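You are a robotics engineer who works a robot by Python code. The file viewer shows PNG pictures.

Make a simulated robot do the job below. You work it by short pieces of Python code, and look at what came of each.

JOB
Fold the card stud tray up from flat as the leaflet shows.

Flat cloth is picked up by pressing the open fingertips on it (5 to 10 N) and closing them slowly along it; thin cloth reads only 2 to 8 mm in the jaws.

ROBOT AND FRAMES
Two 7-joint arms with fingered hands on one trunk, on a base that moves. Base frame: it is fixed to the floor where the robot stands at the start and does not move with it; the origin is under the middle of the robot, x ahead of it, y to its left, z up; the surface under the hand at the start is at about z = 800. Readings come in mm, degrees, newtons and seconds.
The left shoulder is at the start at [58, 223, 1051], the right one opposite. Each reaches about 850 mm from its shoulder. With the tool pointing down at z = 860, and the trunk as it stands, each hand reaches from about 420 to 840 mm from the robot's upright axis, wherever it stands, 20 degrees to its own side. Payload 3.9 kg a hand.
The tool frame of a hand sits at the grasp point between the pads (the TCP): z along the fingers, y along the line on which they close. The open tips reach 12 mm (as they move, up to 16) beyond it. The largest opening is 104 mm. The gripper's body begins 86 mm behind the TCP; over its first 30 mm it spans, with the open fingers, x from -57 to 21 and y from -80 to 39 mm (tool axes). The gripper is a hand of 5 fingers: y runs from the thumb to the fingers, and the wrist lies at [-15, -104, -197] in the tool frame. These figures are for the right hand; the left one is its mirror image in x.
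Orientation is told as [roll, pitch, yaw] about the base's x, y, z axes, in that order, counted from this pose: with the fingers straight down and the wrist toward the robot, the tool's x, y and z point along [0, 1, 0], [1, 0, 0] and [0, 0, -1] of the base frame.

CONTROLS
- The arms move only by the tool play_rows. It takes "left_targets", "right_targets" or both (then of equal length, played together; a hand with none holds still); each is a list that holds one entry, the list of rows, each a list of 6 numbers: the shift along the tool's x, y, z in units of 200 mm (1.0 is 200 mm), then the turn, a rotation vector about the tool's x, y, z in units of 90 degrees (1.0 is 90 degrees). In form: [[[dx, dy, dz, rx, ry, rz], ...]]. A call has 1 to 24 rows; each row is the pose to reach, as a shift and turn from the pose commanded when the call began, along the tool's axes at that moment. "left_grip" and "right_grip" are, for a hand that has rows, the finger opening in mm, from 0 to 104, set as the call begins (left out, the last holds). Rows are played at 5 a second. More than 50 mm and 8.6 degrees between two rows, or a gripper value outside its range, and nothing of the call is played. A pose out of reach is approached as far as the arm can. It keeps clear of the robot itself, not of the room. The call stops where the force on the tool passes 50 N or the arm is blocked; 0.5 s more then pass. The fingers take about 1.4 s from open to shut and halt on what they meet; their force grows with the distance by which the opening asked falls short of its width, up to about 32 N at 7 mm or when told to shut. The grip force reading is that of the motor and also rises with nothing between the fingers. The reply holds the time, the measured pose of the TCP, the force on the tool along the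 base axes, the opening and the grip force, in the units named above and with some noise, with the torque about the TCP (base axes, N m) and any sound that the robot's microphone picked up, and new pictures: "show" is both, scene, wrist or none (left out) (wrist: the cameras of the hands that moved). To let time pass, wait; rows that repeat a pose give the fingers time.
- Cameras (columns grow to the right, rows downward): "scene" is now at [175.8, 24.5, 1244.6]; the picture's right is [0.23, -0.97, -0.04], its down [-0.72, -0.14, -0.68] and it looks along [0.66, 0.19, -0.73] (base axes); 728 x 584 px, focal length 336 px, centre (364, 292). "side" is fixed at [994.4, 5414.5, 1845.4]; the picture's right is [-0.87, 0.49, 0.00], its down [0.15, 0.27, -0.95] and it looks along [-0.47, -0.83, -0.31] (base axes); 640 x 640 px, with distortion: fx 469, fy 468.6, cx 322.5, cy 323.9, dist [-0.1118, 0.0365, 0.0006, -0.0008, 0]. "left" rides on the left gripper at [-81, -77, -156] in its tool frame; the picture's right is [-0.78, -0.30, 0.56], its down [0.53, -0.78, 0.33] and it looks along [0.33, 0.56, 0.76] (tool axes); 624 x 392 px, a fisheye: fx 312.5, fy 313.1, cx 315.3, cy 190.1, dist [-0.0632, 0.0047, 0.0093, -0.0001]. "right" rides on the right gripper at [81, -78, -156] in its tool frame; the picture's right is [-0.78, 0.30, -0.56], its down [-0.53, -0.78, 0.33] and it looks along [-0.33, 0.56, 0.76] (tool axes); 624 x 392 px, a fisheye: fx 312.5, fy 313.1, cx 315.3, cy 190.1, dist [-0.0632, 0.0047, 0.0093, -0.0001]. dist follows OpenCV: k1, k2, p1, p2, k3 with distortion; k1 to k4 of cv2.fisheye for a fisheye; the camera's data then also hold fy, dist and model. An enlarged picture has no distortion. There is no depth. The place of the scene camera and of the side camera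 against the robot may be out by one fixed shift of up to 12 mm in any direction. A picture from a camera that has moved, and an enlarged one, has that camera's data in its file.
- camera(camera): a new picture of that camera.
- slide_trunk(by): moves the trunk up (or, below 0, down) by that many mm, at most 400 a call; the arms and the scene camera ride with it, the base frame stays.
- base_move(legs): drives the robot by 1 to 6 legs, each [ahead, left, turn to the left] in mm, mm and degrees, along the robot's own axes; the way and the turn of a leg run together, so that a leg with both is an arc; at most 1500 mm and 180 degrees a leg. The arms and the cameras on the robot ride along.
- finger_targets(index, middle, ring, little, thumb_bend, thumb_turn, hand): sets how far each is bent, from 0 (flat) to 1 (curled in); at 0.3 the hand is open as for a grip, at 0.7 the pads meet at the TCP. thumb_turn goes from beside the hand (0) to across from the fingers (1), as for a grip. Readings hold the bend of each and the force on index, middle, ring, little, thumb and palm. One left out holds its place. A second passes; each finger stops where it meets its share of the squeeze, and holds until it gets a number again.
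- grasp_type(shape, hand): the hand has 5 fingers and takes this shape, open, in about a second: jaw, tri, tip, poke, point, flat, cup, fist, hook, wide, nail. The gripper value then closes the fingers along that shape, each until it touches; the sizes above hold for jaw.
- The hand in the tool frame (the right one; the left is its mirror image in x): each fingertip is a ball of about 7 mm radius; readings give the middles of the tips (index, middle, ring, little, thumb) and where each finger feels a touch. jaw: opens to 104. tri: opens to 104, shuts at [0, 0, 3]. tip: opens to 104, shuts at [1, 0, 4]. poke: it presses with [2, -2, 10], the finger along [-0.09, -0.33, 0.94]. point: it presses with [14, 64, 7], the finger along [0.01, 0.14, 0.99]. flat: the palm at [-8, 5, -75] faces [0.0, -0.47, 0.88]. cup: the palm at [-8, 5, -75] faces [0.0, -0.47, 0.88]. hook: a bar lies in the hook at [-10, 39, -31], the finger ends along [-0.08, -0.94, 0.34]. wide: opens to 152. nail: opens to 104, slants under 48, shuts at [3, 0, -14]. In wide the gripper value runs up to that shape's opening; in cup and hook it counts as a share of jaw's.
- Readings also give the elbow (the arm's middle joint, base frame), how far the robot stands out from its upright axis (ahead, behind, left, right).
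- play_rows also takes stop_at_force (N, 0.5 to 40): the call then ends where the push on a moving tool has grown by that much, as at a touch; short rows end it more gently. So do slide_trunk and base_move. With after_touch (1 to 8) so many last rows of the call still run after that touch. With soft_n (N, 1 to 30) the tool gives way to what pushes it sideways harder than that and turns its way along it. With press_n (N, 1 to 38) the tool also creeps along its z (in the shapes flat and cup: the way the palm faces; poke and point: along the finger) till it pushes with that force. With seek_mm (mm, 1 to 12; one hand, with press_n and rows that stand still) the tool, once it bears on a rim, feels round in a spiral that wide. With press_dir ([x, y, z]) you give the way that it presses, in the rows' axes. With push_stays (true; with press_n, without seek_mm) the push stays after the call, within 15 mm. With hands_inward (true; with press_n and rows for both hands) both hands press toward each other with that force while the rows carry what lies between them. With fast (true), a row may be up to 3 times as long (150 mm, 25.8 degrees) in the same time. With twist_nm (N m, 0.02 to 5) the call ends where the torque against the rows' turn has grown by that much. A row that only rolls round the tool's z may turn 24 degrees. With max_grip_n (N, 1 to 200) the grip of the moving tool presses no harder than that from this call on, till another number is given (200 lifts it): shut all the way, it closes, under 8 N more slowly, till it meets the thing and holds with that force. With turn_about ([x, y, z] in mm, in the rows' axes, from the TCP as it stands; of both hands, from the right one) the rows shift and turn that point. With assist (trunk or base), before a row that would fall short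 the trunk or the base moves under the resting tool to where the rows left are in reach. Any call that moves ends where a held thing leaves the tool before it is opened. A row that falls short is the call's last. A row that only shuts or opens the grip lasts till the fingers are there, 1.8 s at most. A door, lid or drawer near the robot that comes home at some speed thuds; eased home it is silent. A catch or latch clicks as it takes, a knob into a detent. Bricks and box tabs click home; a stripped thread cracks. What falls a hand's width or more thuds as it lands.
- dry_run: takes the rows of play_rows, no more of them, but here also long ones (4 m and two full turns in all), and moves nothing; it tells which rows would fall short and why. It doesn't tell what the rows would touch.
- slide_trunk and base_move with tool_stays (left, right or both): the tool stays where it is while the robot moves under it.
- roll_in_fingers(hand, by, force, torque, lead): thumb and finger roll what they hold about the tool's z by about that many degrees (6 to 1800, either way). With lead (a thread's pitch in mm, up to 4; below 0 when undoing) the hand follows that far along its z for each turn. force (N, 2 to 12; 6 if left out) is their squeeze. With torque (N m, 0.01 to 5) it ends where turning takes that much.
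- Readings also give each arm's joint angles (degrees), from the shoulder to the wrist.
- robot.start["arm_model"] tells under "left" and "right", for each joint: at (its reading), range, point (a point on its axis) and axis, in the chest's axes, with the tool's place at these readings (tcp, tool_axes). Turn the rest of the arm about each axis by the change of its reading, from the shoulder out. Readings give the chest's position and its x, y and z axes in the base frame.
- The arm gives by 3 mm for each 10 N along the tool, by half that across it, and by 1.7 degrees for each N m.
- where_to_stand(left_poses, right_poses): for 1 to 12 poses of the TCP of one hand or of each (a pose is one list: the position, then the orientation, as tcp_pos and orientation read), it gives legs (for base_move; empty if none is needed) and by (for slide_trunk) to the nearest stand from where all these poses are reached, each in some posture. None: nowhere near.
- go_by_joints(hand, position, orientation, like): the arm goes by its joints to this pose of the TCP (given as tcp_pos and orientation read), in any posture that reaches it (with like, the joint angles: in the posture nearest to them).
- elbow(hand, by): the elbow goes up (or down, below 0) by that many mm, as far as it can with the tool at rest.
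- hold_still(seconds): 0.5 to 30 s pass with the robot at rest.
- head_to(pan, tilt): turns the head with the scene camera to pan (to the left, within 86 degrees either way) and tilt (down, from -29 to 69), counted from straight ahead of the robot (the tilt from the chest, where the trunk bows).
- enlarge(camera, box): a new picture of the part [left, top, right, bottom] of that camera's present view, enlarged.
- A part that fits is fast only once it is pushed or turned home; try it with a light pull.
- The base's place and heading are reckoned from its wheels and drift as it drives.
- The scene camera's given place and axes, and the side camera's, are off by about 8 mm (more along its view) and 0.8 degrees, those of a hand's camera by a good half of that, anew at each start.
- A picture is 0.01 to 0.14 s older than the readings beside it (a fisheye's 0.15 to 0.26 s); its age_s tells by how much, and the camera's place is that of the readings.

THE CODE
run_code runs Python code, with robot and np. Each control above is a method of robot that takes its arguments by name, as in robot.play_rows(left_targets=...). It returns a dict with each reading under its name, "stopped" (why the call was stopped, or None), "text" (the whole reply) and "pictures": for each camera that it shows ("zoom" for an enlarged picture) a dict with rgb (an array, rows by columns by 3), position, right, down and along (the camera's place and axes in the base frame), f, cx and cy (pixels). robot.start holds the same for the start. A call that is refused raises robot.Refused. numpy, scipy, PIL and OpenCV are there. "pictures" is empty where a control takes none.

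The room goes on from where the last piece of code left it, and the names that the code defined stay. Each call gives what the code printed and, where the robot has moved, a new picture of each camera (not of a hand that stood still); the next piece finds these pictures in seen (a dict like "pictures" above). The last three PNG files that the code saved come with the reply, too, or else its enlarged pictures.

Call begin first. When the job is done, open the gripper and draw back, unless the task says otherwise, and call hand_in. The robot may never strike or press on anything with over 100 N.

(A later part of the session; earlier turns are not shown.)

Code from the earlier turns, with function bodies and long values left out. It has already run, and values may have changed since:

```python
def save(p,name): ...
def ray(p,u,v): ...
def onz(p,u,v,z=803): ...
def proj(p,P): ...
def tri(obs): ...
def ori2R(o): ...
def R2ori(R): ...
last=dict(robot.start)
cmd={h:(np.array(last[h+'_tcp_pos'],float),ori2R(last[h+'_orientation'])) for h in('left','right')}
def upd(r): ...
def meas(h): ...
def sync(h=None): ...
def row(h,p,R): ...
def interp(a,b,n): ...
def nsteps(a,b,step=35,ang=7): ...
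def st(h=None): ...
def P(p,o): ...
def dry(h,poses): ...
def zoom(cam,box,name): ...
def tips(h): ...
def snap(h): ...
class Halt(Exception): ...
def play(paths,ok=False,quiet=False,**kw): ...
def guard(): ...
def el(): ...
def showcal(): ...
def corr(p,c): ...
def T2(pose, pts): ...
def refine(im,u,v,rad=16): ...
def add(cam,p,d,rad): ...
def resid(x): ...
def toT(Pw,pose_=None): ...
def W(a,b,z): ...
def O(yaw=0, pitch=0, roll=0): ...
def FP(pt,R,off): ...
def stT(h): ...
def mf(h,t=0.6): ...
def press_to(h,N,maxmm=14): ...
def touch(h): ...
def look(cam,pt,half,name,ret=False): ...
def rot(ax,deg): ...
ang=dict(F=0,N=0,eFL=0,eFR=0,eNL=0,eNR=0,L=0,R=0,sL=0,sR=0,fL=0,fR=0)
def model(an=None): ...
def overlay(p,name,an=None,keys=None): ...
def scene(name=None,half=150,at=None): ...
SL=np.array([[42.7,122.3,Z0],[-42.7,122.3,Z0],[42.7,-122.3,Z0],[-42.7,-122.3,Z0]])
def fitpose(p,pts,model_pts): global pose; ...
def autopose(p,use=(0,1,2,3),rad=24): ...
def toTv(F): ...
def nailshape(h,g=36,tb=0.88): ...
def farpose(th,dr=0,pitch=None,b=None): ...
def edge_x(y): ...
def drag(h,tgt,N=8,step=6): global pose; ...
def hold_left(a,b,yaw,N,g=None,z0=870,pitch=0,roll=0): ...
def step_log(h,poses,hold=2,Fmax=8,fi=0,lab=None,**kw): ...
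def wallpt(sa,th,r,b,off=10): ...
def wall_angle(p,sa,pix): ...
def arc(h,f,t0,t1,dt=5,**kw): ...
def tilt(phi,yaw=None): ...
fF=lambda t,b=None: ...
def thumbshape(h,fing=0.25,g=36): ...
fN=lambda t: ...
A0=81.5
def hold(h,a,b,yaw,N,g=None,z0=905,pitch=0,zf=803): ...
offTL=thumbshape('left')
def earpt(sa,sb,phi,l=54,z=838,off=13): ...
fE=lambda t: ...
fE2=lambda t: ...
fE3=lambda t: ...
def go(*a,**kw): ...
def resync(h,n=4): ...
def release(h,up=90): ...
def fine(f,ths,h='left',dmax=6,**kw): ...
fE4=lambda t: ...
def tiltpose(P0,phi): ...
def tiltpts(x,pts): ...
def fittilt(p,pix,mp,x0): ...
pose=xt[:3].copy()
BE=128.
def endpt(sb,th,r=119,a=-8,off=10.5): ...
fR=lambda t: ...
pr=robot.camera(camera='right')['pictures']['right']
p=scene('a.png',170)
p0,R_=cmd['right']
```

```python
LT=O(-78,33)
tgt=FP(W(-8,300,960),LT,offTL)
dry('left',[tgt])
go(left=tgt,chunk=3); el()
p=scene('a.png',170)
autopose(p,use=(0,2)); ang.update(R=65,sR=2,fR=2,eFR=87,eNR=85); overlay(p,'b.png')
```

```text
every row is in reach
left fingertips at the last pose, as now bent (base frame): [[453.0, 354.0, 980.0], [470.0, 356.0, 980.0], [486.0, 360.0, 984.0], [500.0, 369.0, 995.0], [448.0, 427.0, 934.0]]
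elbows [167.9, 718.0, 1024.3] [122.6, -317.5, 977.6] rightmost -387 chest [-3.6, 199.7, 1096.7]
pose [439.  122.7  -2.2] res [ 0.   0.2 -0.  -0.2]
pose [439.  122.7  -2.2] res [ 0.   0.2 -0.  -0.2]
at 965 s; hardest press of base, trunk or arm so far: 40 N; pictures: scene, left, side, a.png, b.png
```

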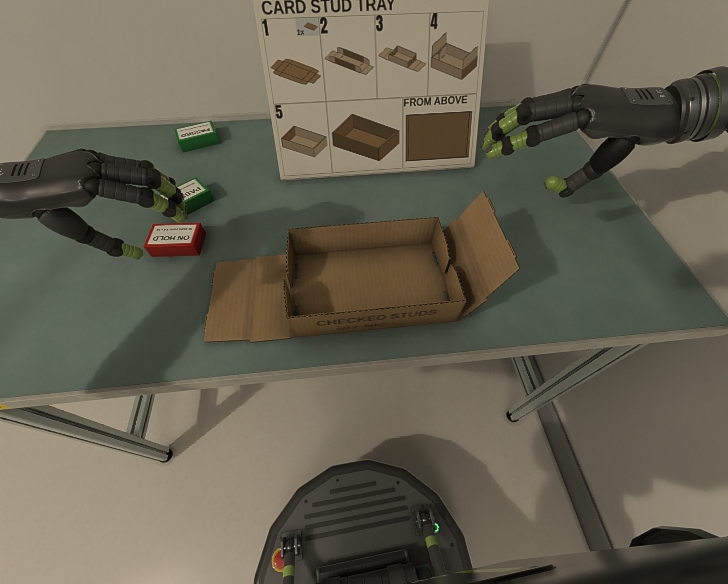

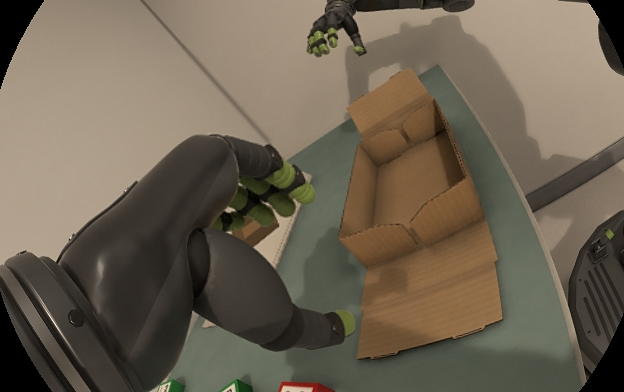

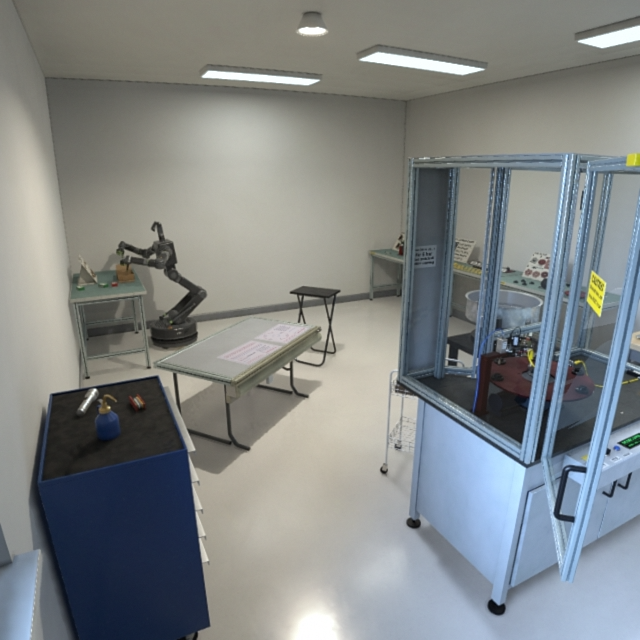

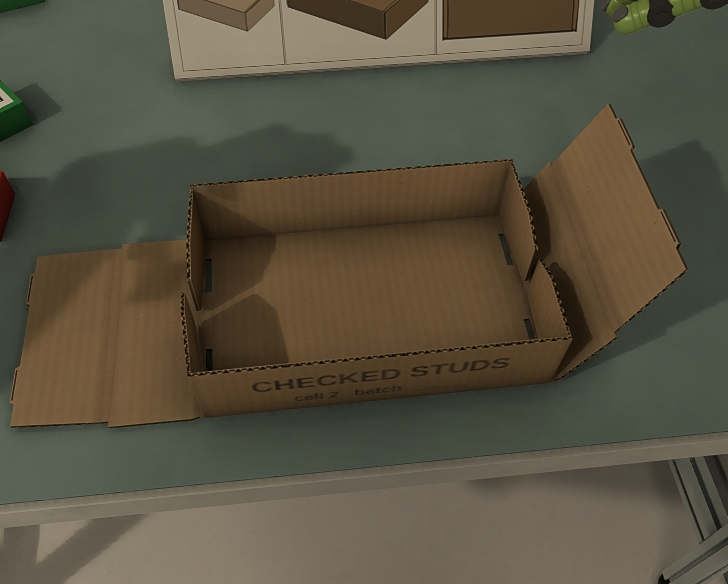

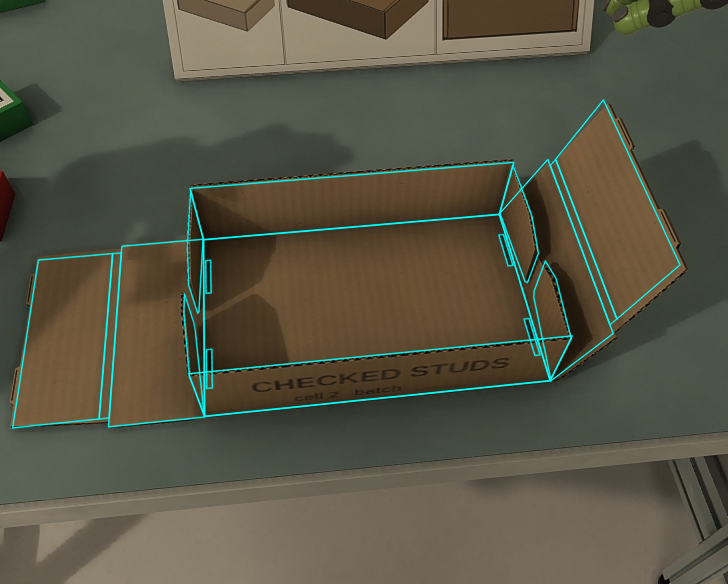

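```python
offTL=thumbshape('left'); print(offTL)
upd(robot.grasp_type(shape='jaw',hand='right')); play({'right':[cmd['right']]*6},right_grip=50)
print(last['right_fingertips'])
P0=(W(-83,-25,842),O(0,0))
dry('right',[(W(-83,-25,990),O(0,0)),(W(-83,-25,900),O(0,0)),P0,tiltpose(P0,21)])
print(last['robot x, y, heading'],last['right_joints'] if 'right_joints' in last else [k for k in last if 'joint' in k])
```

```text
[[-7.6, 64.6, -0.5], [10.5, 67.4, 2.6], [27.7, 55.9, -0.8], [41.1, 40.3, -16.6], [-2.1, -25.9, -14.9]]
[ -2.1 -25.9 -14.9]
[[5.6, 32.7, 3.9], [-11.2, 32.5, 4.0], [-28.3, 32.0, -0.5], [-43.4, 34.1, -11.7], [0.0, -32.7, 3.4]]
every row is in reach
right fingertips at the last pose, as now bent (base frame): [[411.0, 103.0, 885.0], [410.0, 87.0, 885.0], [411.0, 69.0, 889.0], [416.0, 54.0, 899.0], [350.0, 100.0, 909.0]]
[-8.6, 201.8, 0.2] ['left_joint angles', 'right_joint angles', "right joints allow a turn about the tool's z of", "left joints allow a turn about the tool's z of"]
at 977 s; hardest press of base, trunk or arm so far: 40 N; pictures: scene, right, left, side
```

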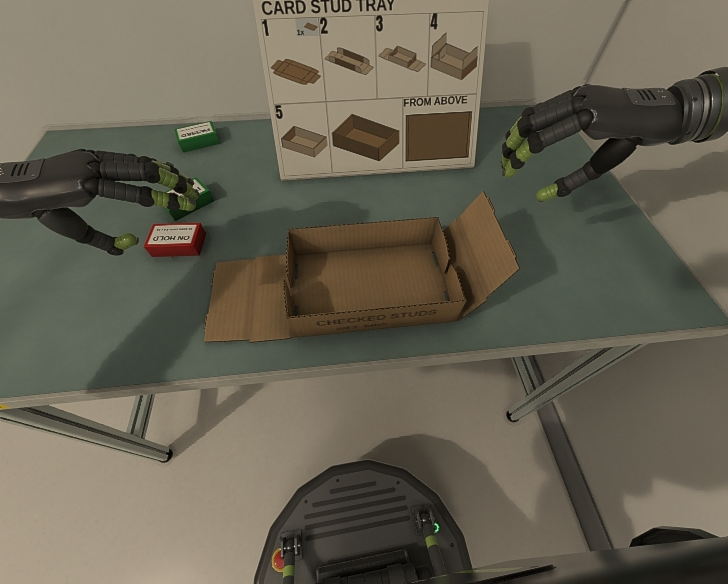

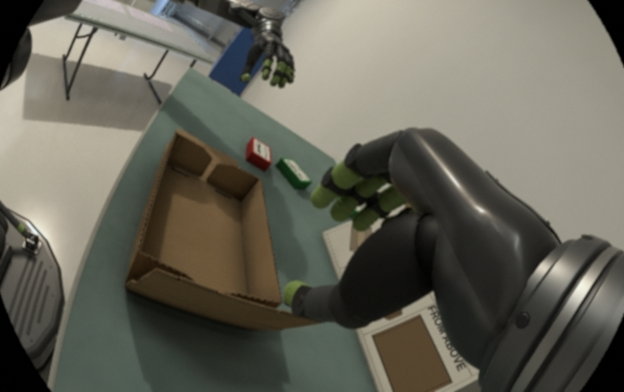

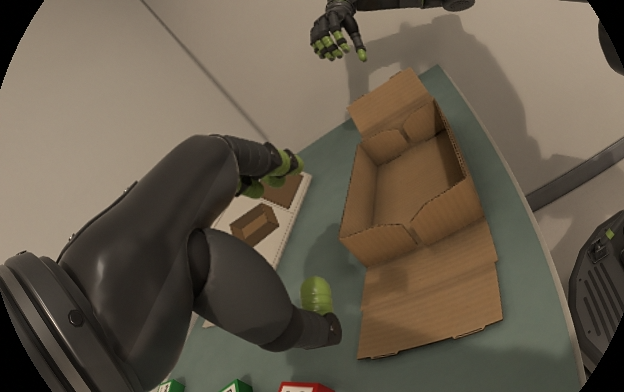

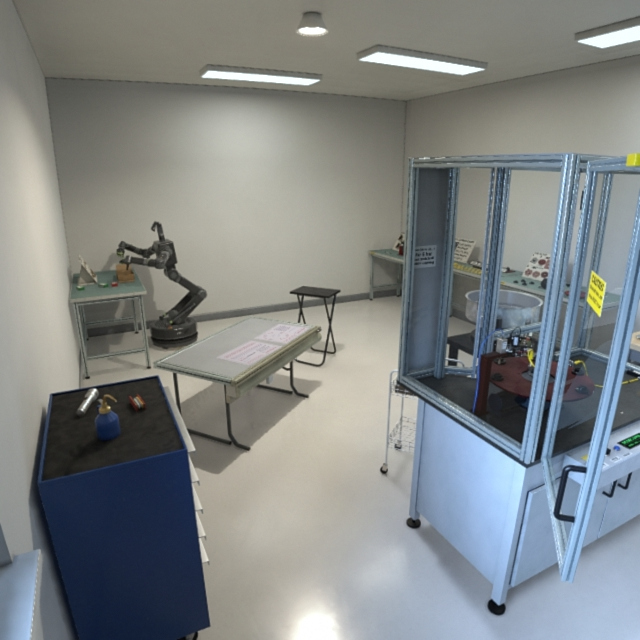

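```python
go(right=(W(-70,-60,1000),O(30,10)),chunk=3); el()
go(right=(W(-83,-25,930),O(0,0)),chunk=3); el(); st('right')
go(right=(W(-83,-25,885),O(0,0)),step=9,stop_at_force=3); st('right'); print(toT(tips('right')))
p=scene('a.png',170)
```

```text
elbows [169.6, 715.6, 1023.2] [239.4, -269.2, 1018.5] rightmost -344 chest [-3.7, 198.9, 1095.4]
['right hand out of reach, approached as far as the arm can: row 1 (row 1: joint 4 at its end (1 is at the shoulder); short by 16.0 mm and 6.0 degrees)']
Traceback (most recent call last):
  File "code93", line 3, in <module>
    go(right=(W(-83,-25,930),O(0,0)),chunk=3); el(); st('right')
    ~~^^^^^^^^^^^^^^^^^^^^^^^^^^^^^^^^^^^^^^^
  File "code78", line 5, in go
    try: return _go(*a,**kw)
                ~~~^^^^^^^^^
  File "code11", line 15, in go
    r=play({h:Pp[i:i+chunk] for h,Pp in paths.items()},**kw)
  File "code10", line 20, in play
    if any('leant' in l or 'short' in l for l in extra) and not ok: raise Halt(str(extra))
                                                                    ^^^^^^^^^^^^^^^^^^^^^^
Halt: ['right hand out of reach, approached as far as the arm can: row 1 (row 1: joint 4 at its end (1 is at the shoulder); short by 16.0 mm and 6.0 degrees)']
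at 981 s; hardest press of base, trunk or arm so far: 40 N; pictures: scene, right, side
```

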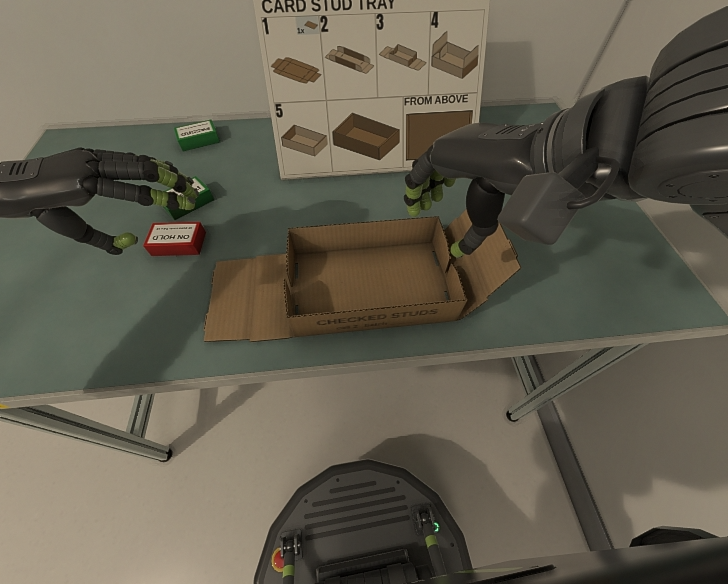

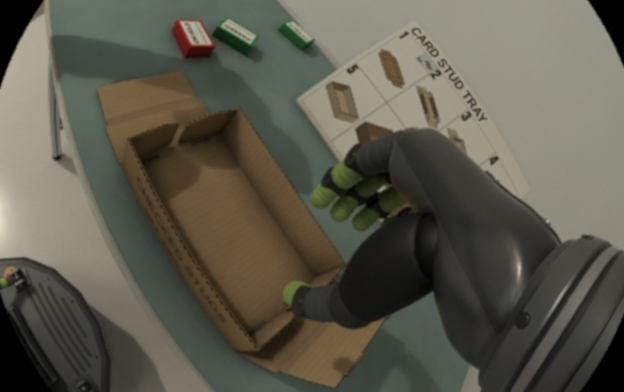

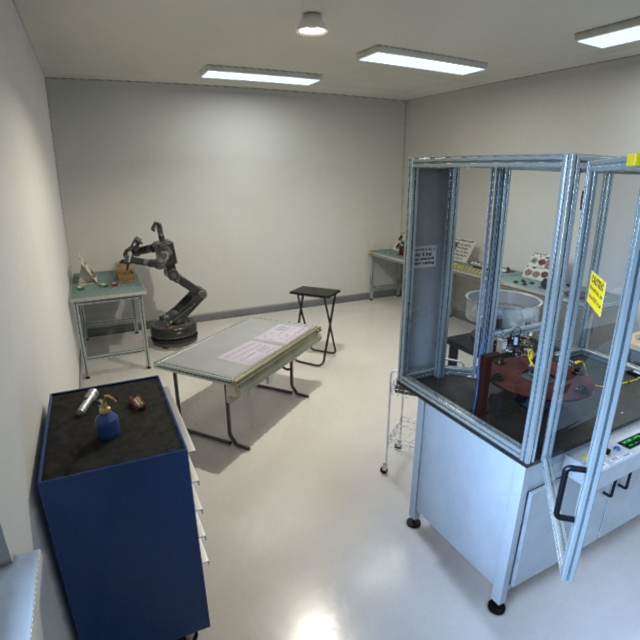

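```python
r=upd(robot.base_move(legs=[[-60,-40,0]])); print(r['stopped'],last['robot x, y, heading'])
resync('left',2); resync('right',2); el()
p=scene('a.png',170); autopose(p,use=(0,2)); overlay(p,'b.png')
```

```text
None [-71.0, 158.7, 0.0]
resync left [-59.6 -39.8  -0.9]
resync right [-51.1 -62.6  42.9]
elbows [107.1, 676.2, 1022.3] [182.7, -310.3, 1017.7] rightmost -386 chest [-63.0, 160.9, 1095.3]
pose [438.4 123.4  -2.3] res [ 0.   0.5 -0.  -0.5]
pose [438.4 123.4  -2.3] res [ 0.   0.5 -0.  -0.5]
at 985 s; hardest press of base, trunk or arm so far: 40 N; pictures: scene, right, left, side, a.png, b.png
```

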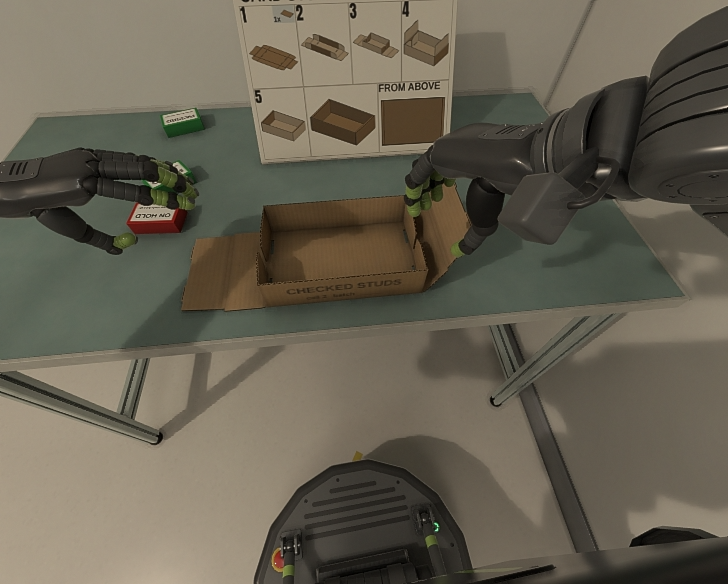

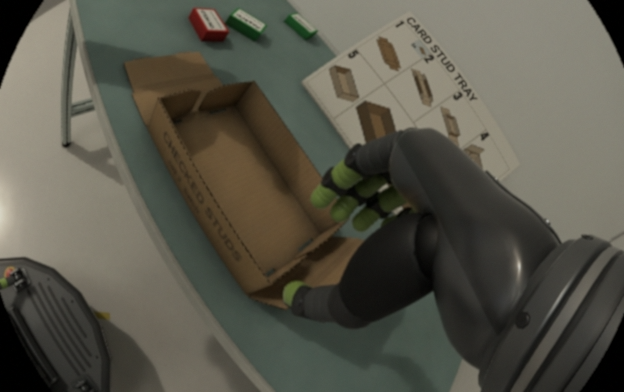

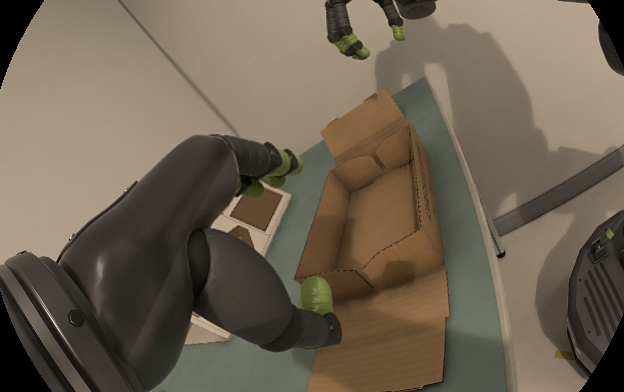

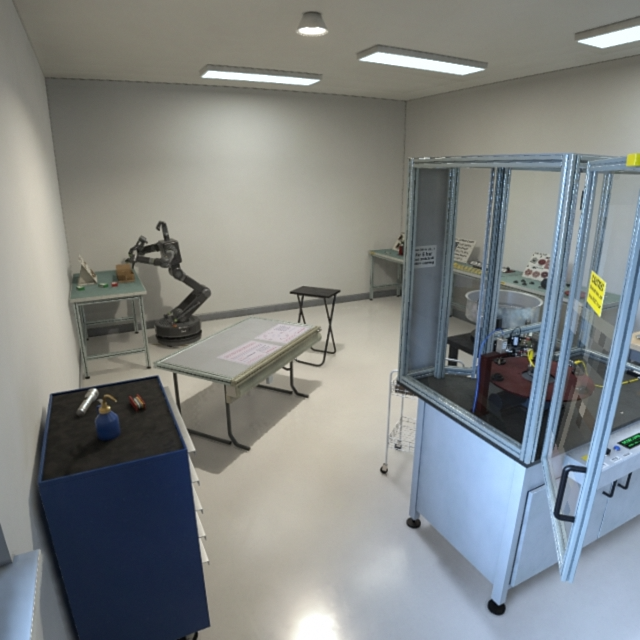

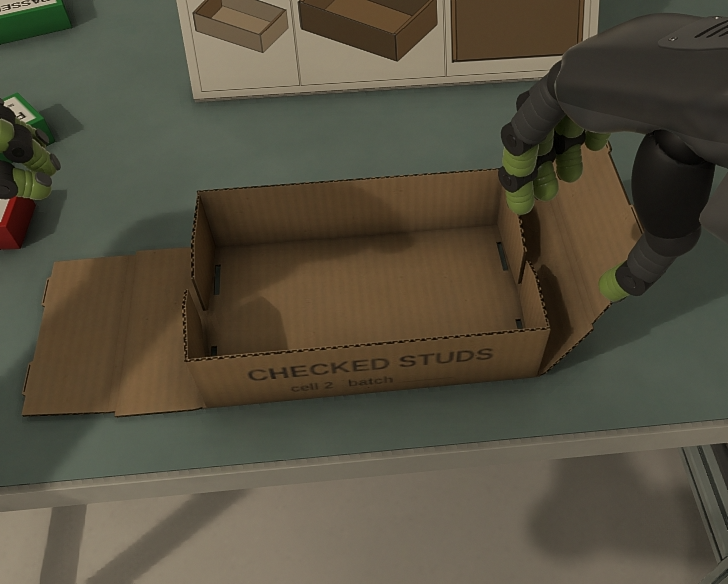

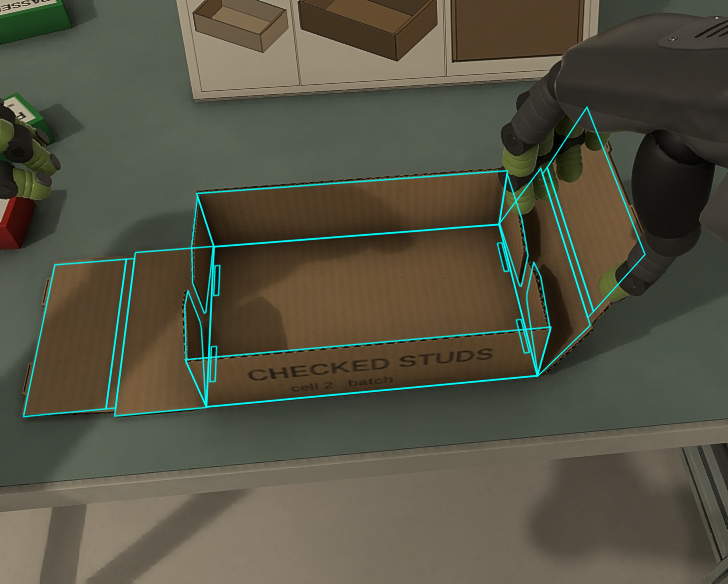

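```python
go(right=(W(-83,-25,950),O(0,0)),chunk=3); el()
go(right=(W(-83,-25,885),O(0,0)),step=15); st('right'); print(toT(tips('right')))
go(right=(W(-83,-25,842),O(0,0)),step=5,stop_at_force=3); st('right'); print(toT(tips('right')))
LT=O(-78,33)
go(left=FP(W(-8,295,880),LT,offTL),chunk=3); el(); print(toT(tips('left')))
p=scene('a.png',170)
```

```text
elbows [106.2, 676.3, 1022.7] [276.5, -197.7, 1062.8] rightmost -269 chest [-62.3, 161.8, 1094.6]
R p [353.2 101.8 885.4] o [ 0.  -0.3 -2.4] F [0.5 0.1 0. ] ff [0.0, 0.0, 0.1, 0.1, 0.1, 0.0] op 50.0 err [-1.3  0.   0.4]
[[ -51.6  -19.5  881.7]
 [ -51.8  -36.3  881.6]
 [ -52.3  -53.4  886.1]
 [ -50.3  -68.5  897.3]
 [-117.   -25.   881.8]]
R p [355.8 101.5 842.2] o [ 0.  -0.3 -2.4] F [ 0.5 -0.2 -0.6] ff [0.1, 0.0, 0.1, 0.0, 0.1, 0.0] op 50.0 err [ 1.3 -0.3  0.2]
[[ -49.   -19.7  838.5]
 [ -49.2  -36.5  838.4]
 [ -49.7  -53.6  842.9]
 [ -47.7  -68.7  854.1]
 [-114.4  -25.2  838.6]]
elbows [136.2, 649.4, 987.0] [261.6, -211.8, 1030.7] rightmost -273 chest [-63.7, 162.6, 1094.5]
[[  3.4 211.3 917.8]
 [ 23.2 210.6 916.6]
 [ 38.4 218.5 920.5]
 [ 51.6 236.2 934.1]
 [ -8.6 294.5 880.7]]
at 994 s; hardest press of base, trunk or arm so far: 40 N; pictures: scene, right, left, side, a.png
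```

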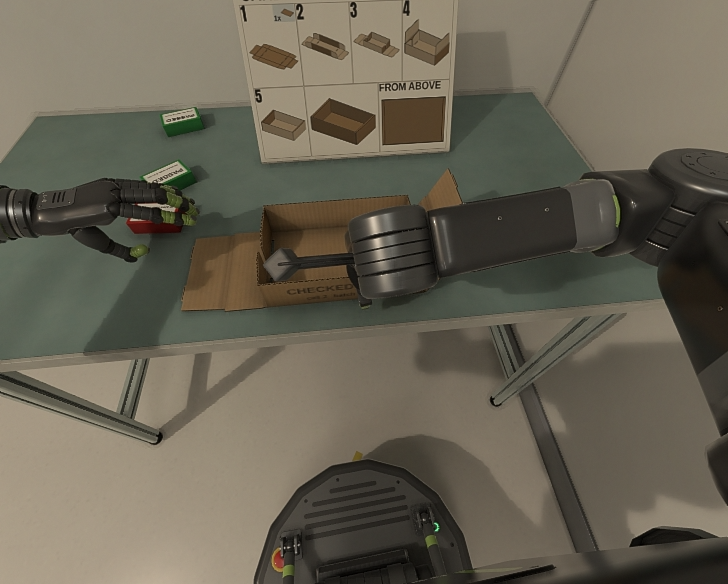

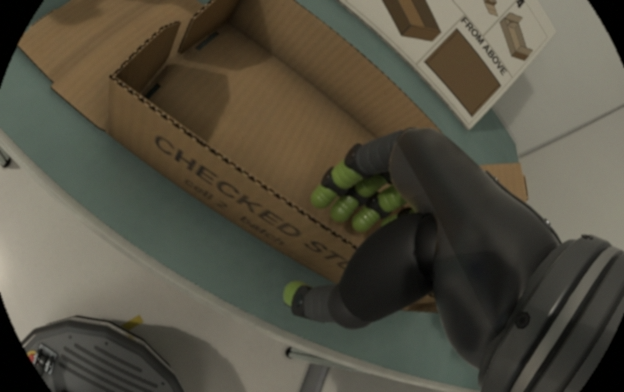

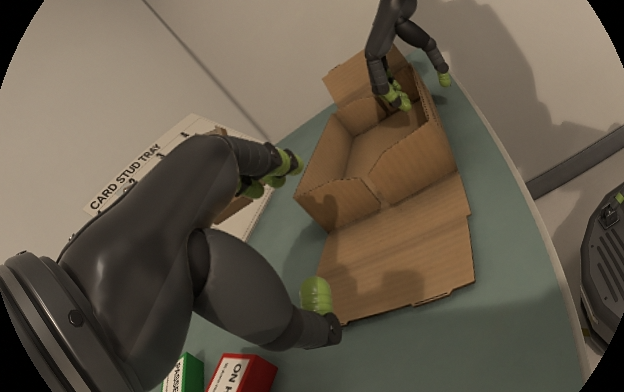

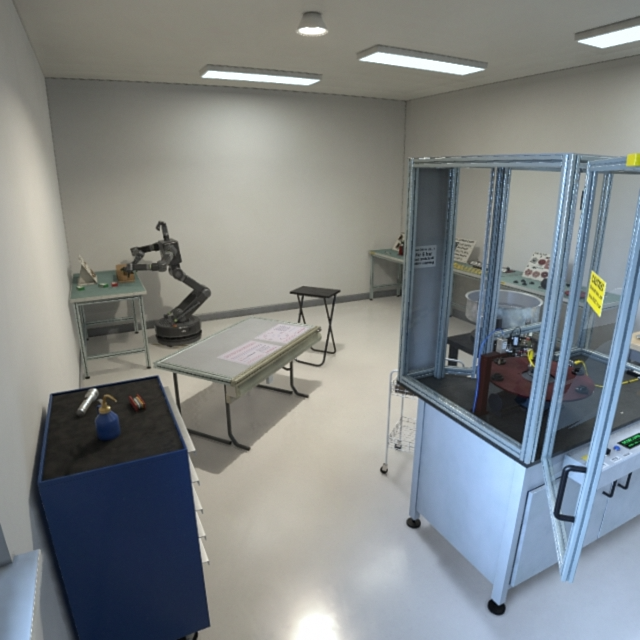

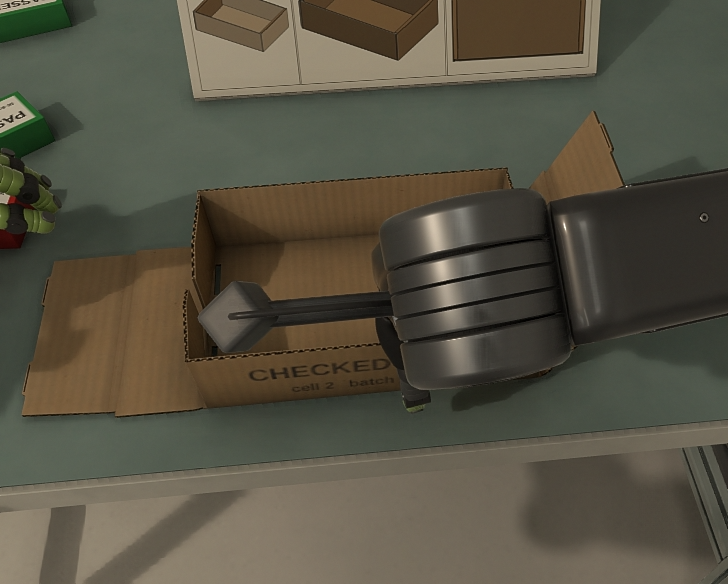

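```python
play({'right':[cmd['right']]*14},right_grip=0,max_grip_n=8); st('right')
P0=cmd['right']
arc('right',lambda t:tiltpose(P0,t),0,10,2); st('right')
p=scene('a.png',170)
```

```text
R p [355.7 101.5 842.3] o [-0.1 -0.2 -2.3] F [-0.4 -0.1  0. ] ff [4.1, 2.2, 1.3, 0.1, 7.8, 0.0] op 0.0 err [ 1.2 -0.3  0.3]
R p [363.9 100.4 871.2] o [ 0.   9.9 -2.3] F [ 0.5 -0.4  0.6] ff [4.6, 1.8, 0.9, 0.1, 7.2, 0.0] op 0.0 err [-0.4 -1.   0.8]
at 999 s; hardest press of base, trunk or arm so far: 40 N; pictures: scene, right, side, a.png
```

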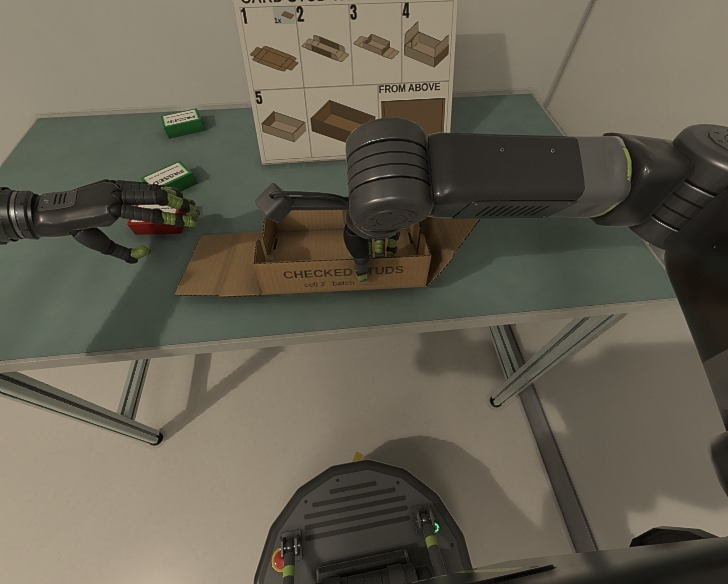

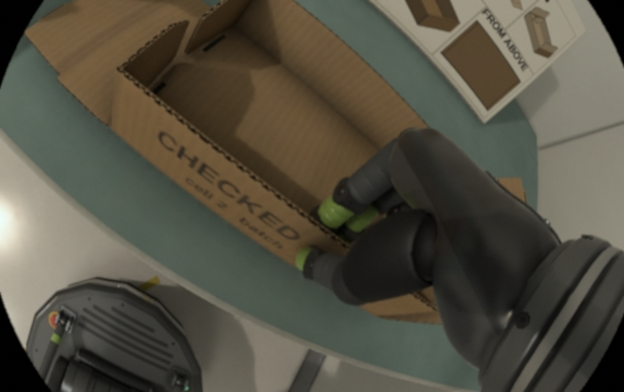

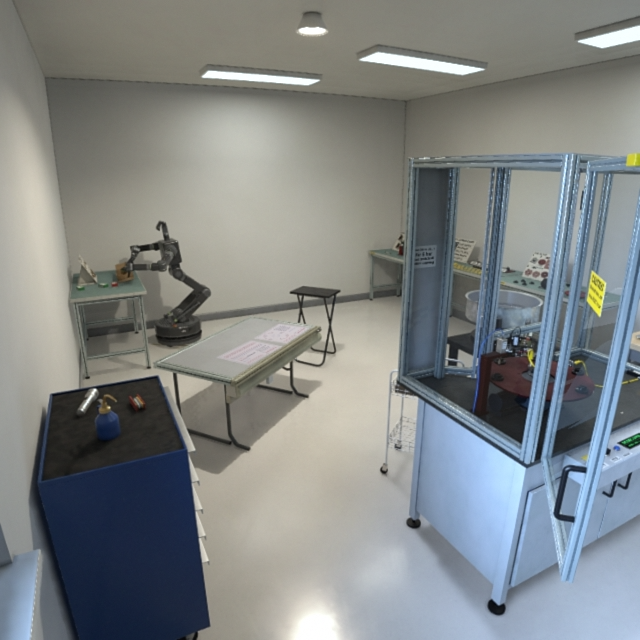

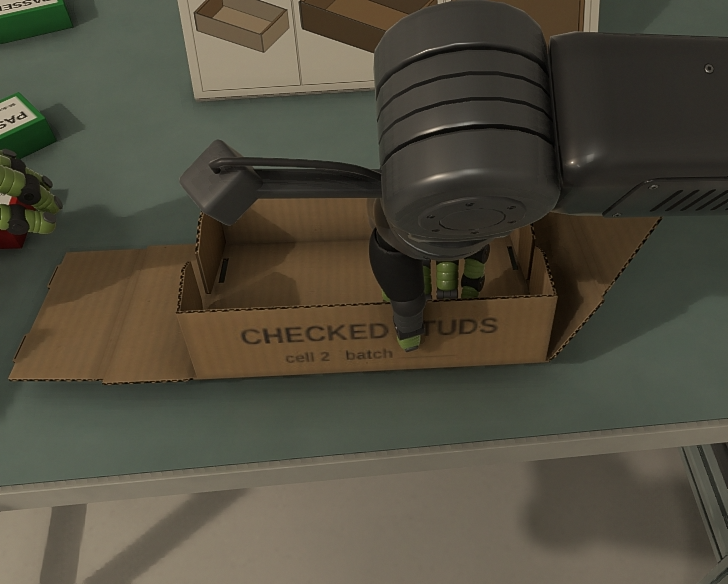

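```python
arc('right',lambda t:tiltpose(P0,t),10,21,2); st('right')
p=scene('a.png',170)
pl=robot.camera(camera='left')['pictures']['left']; save(pl,'c.png')
```

```text
R p [379.2 100.8 898.9] o [ 0.  20.8 -2.3] F [-0.3  0.5 -0.7] ff [4.7, 1.6, 1.2, 0.0, 7.4, 0.0] op 0.0 err [-1.4  0.1 -0.2]
at 1001 s; hardest press of base, trunk or arm so far: 40 N; pictures: scene, right, side, a.png, c.png
```

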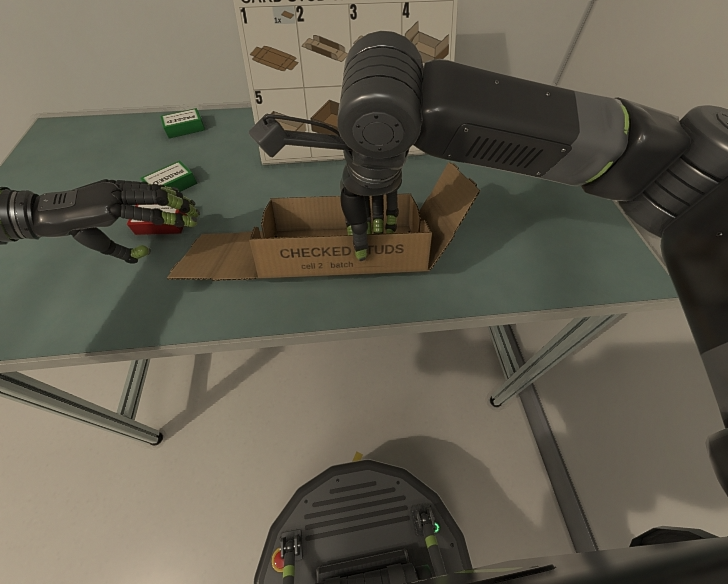

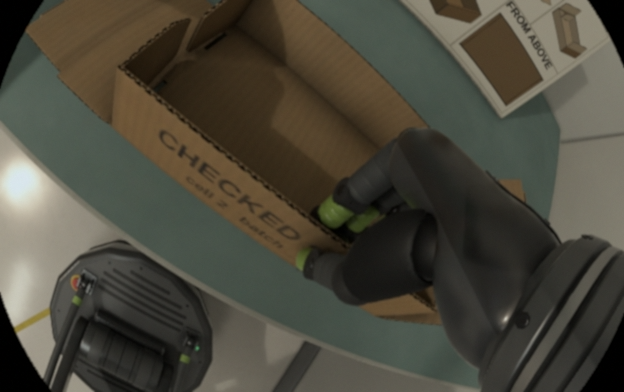

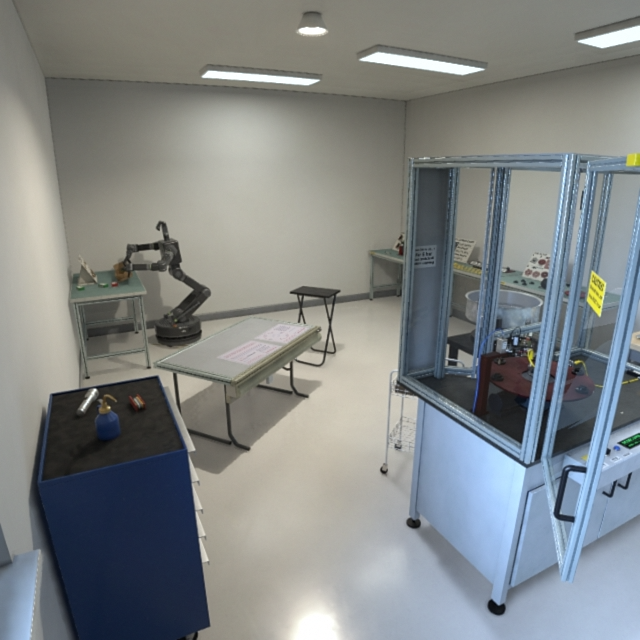

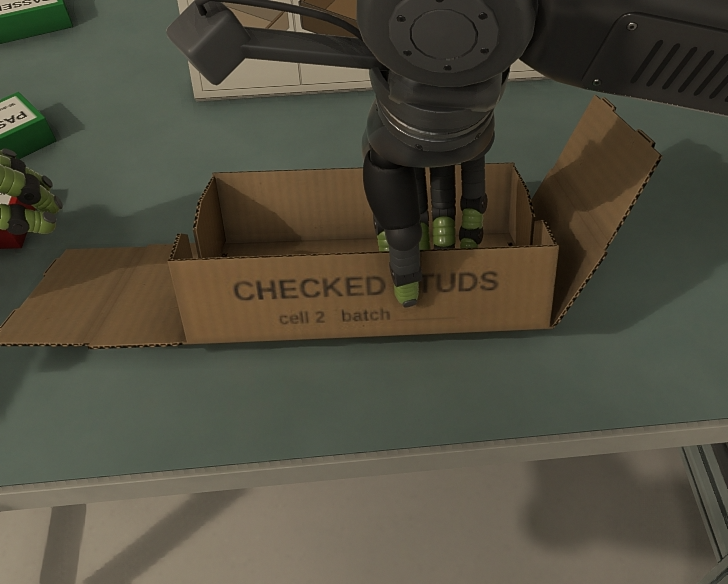

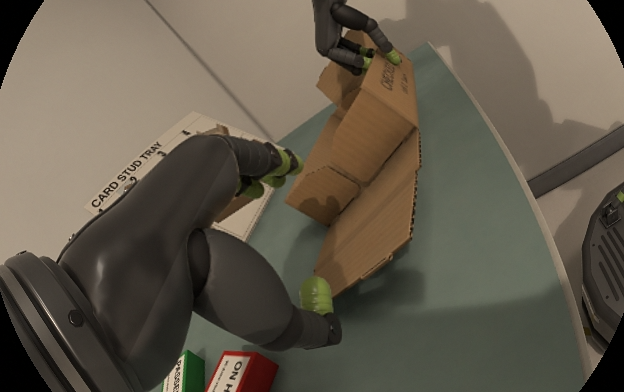

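```python
pix=[(168,261),(558,246),(215,173),(513,163),(185,344),(551,327),(65,249)]
mp=[(-83,126,864.5),(-83,-126,864.5),(83,126,864.5),(83,-126,864.5),(-83,128,801),(-83,-128,801),(76,261,802)]
x=fittilt(p,pix,mp,[*pose,21])
pose=x[:3].copy()
LT=O(-78,33)
print(tiltpts(x,[(-8,262,800),(-8,246,800),(-30,262,800)]))
go(left=FP(W(-8,292,835),LT,offTL),step=15); 
go(left=FP(W(-8,292,819.5),LT,offTL),step=4,stop_at_force=3); print(toT(tips('left'))); el(); st('left')
pl=robot.camera(camera='left')['pictures']['left']; save(pl,'c.png')
```

```text
[434.2 120.2  -5.7  21.6] [-0.3 -0.8  1.  -0.2 -3.  -2.2  1.8 -1.8 -1.   0.1  1.4  1.9 -0.2  0.8]
[[458.5 381.1 833.9]
 [456.9 365.2 833.9]
 [438.2 383.1 842.1]]
[[  1.8 208.2 857.6]
 [ 21.6 207.5 856.4]
 [ 36.8 215.4 860.1]
 [ 50.1 233.3 873.6]
 [-10.4 291.1 820.1]]
elbows [156.1, 624.2, 963.1] [272.9, -199.9, 1066.4] rightmost -269 chest [-63.2, 161.2, 1094.4]
L p [457.9 381.5 821.8] o [ -0.4 -33.2 -83.4] F [ 0.5  0.5 -0.3] ff [0.0, 0.1, 0.1, 0.1, 0.0, 0.0] op 77.5 err [-2.5 -0.7  0.7]
at 1004 s; hardest press of base, trunk or arm so far: 40 N; pictures: scene, left, side, c.png
```

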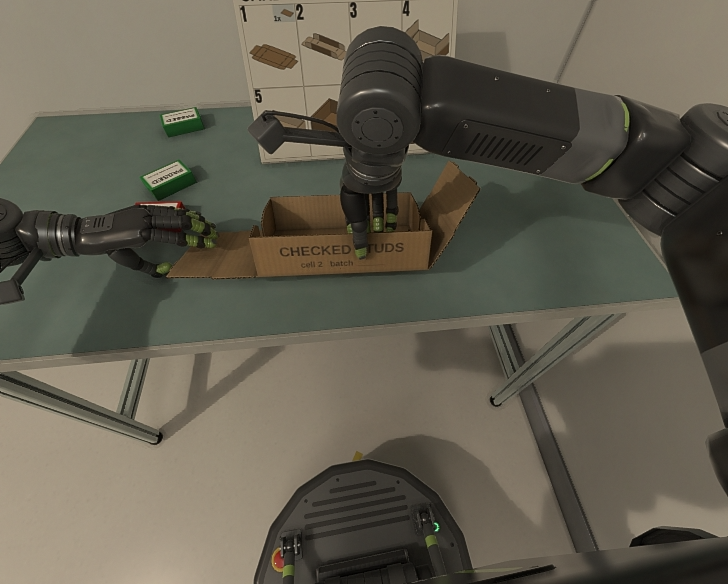

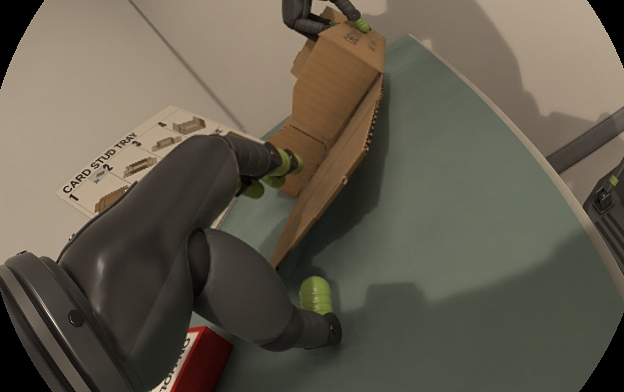

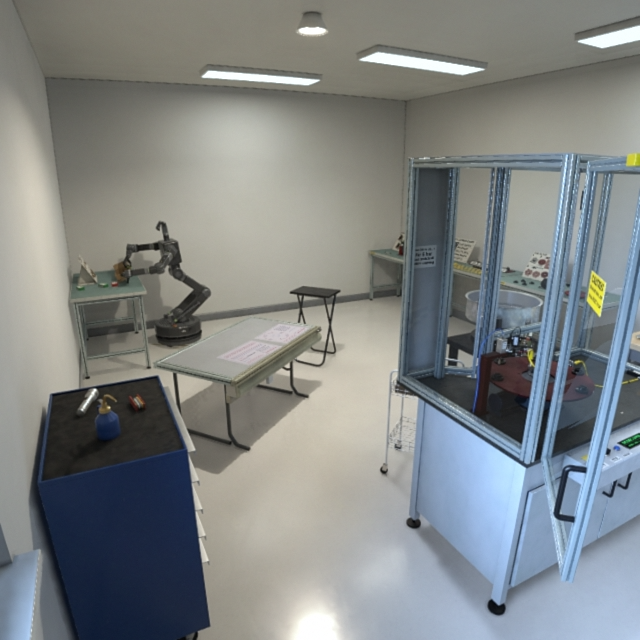

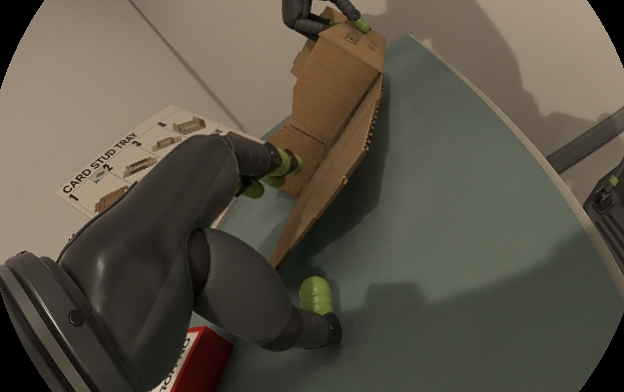

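```python
go(left=FP(W(-8,246,819.5),LT,offTL),step=4,stop_at_force=2.5); print(toT(tips('left'))); st('left')
P1=cmd['right']
print(tiltpose(P1,-21)[0],P0[0])
arc('right',lambda t:tiltpose(P1,-t),0,18.5,2); st()
p=scene('a.png',190)
pl=robot.camera(camera='left')['pictures']['left']; save(pl,'c.png')
```

```text
[[  3.3 162.1 858. ]
 [ 23.1 161.4 856.7]
 [ 38.3 169.2 860.4]
 [ 51.6 187.1 873.8]
 [ -9.  245.  820.6]]
L p [454.8 335.5 822.2] o [ -0.5 -33.1 -83.4] F [-0.2  0.2  0.8] ff [0.0, 0.0, 0.0, 0.1, 0.0, 0.0] op 77.5 err [-1.1 -0.9  1.1]
[354.2 103.3 843.9] [354.5 101.8 842. ]
L p [454.6 335.5 822. ] o [ -0.4 -33.1 -83.3] F [ 0.3  0.6 -0.2] ff [0.0, 0.0, 0.0, 0.1, 0.2, 0.0] op 77.6 err [-1.3 -0.9  0.9]
R p [356.4 104.  849.9] o [-0.8  2.6 -2.5] F [-0.2  0.2  0. ] ff [5.6, 0.8, 0.9, 0.0, 7.2, 0.0] op 0.0 err [ 0.1  0.9 -1.1]
at 1009 s; hardest press of base, trunk or arm so far: 40 N; pictures: scene, right, left, side, a.png, c.png
```

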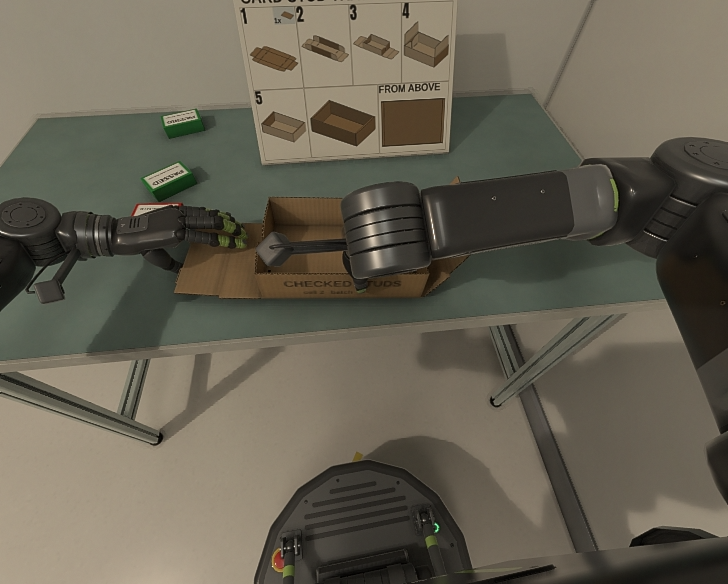

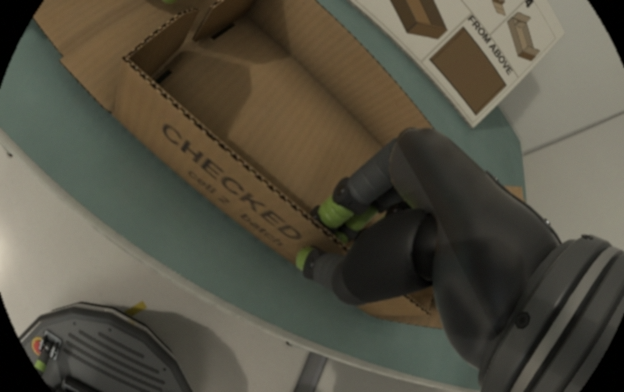

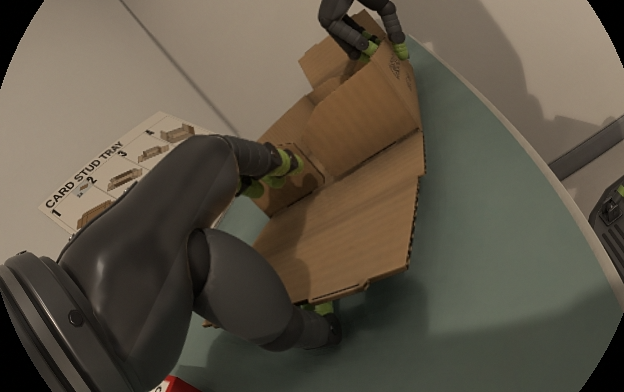

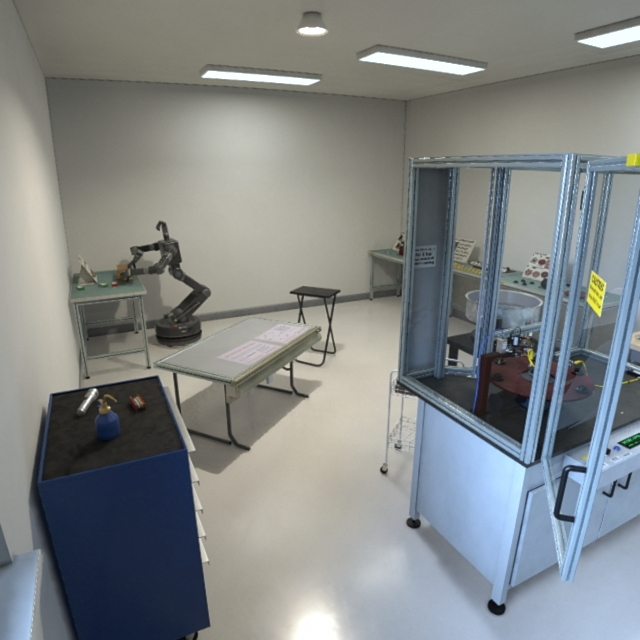

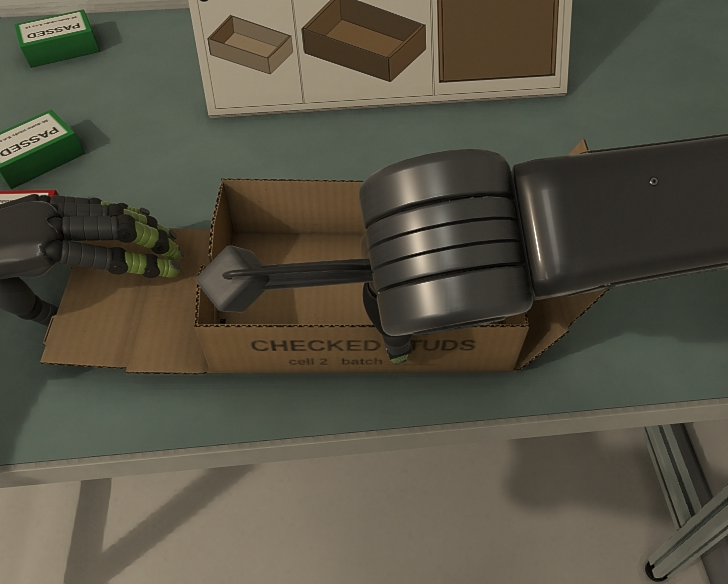

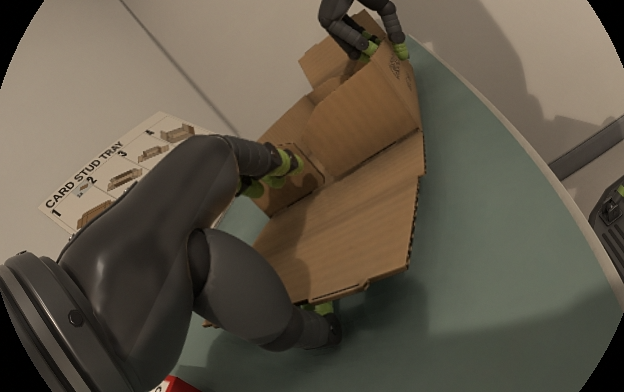

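```python
play({'right':[cmd['right']]*9},right_grip=50,max_grip_n=200,ok=True); st()
p0,R_=cmd['right']
go(right=(p0+[0,0,75],R_),step=12)
go(right=(W(-40,-55,950),O(45,0)),chunk=3); el()
go(right=(W(-15,-55,945),O(78,0)),chunk=3,right_grip=72); el()
p=scene('a.png',190)
```

```text
L p [454.7 335.5 822. ] o [ -0.4 -33.1 -83.3] F [ 0.6 -0.1  0.1] ff [0.1, 0.1, 0.0, 0.1, 0.3, 0.0] op 77.6 err [-1.2 -0.9  0.9]
R p [356.3 104.2 849.9] o [-0.8  2.6 -2.5] F [-0.5 -0.9  0.9] ff [0.1, 0.0, 0.1, 0.1, 0.0, 0.0] op 49.9 err [ 0.   1.1 -1.1]
elbows [160.2, 618.9, 958.0] [213.9, -286.6, 1079.0] rightmost -360 chest [-63.3, 159.8, 1096.0]
elbows [160.2, 618.9, 958.0] [227.0, -274.5, 1061.3] rightmost -351 chest [-63.0, 160.0, 1096.0]
at 1019 s; hardest press of base, trunk or arm so far: 40 N; pictures: scene, right, side, a.png
```

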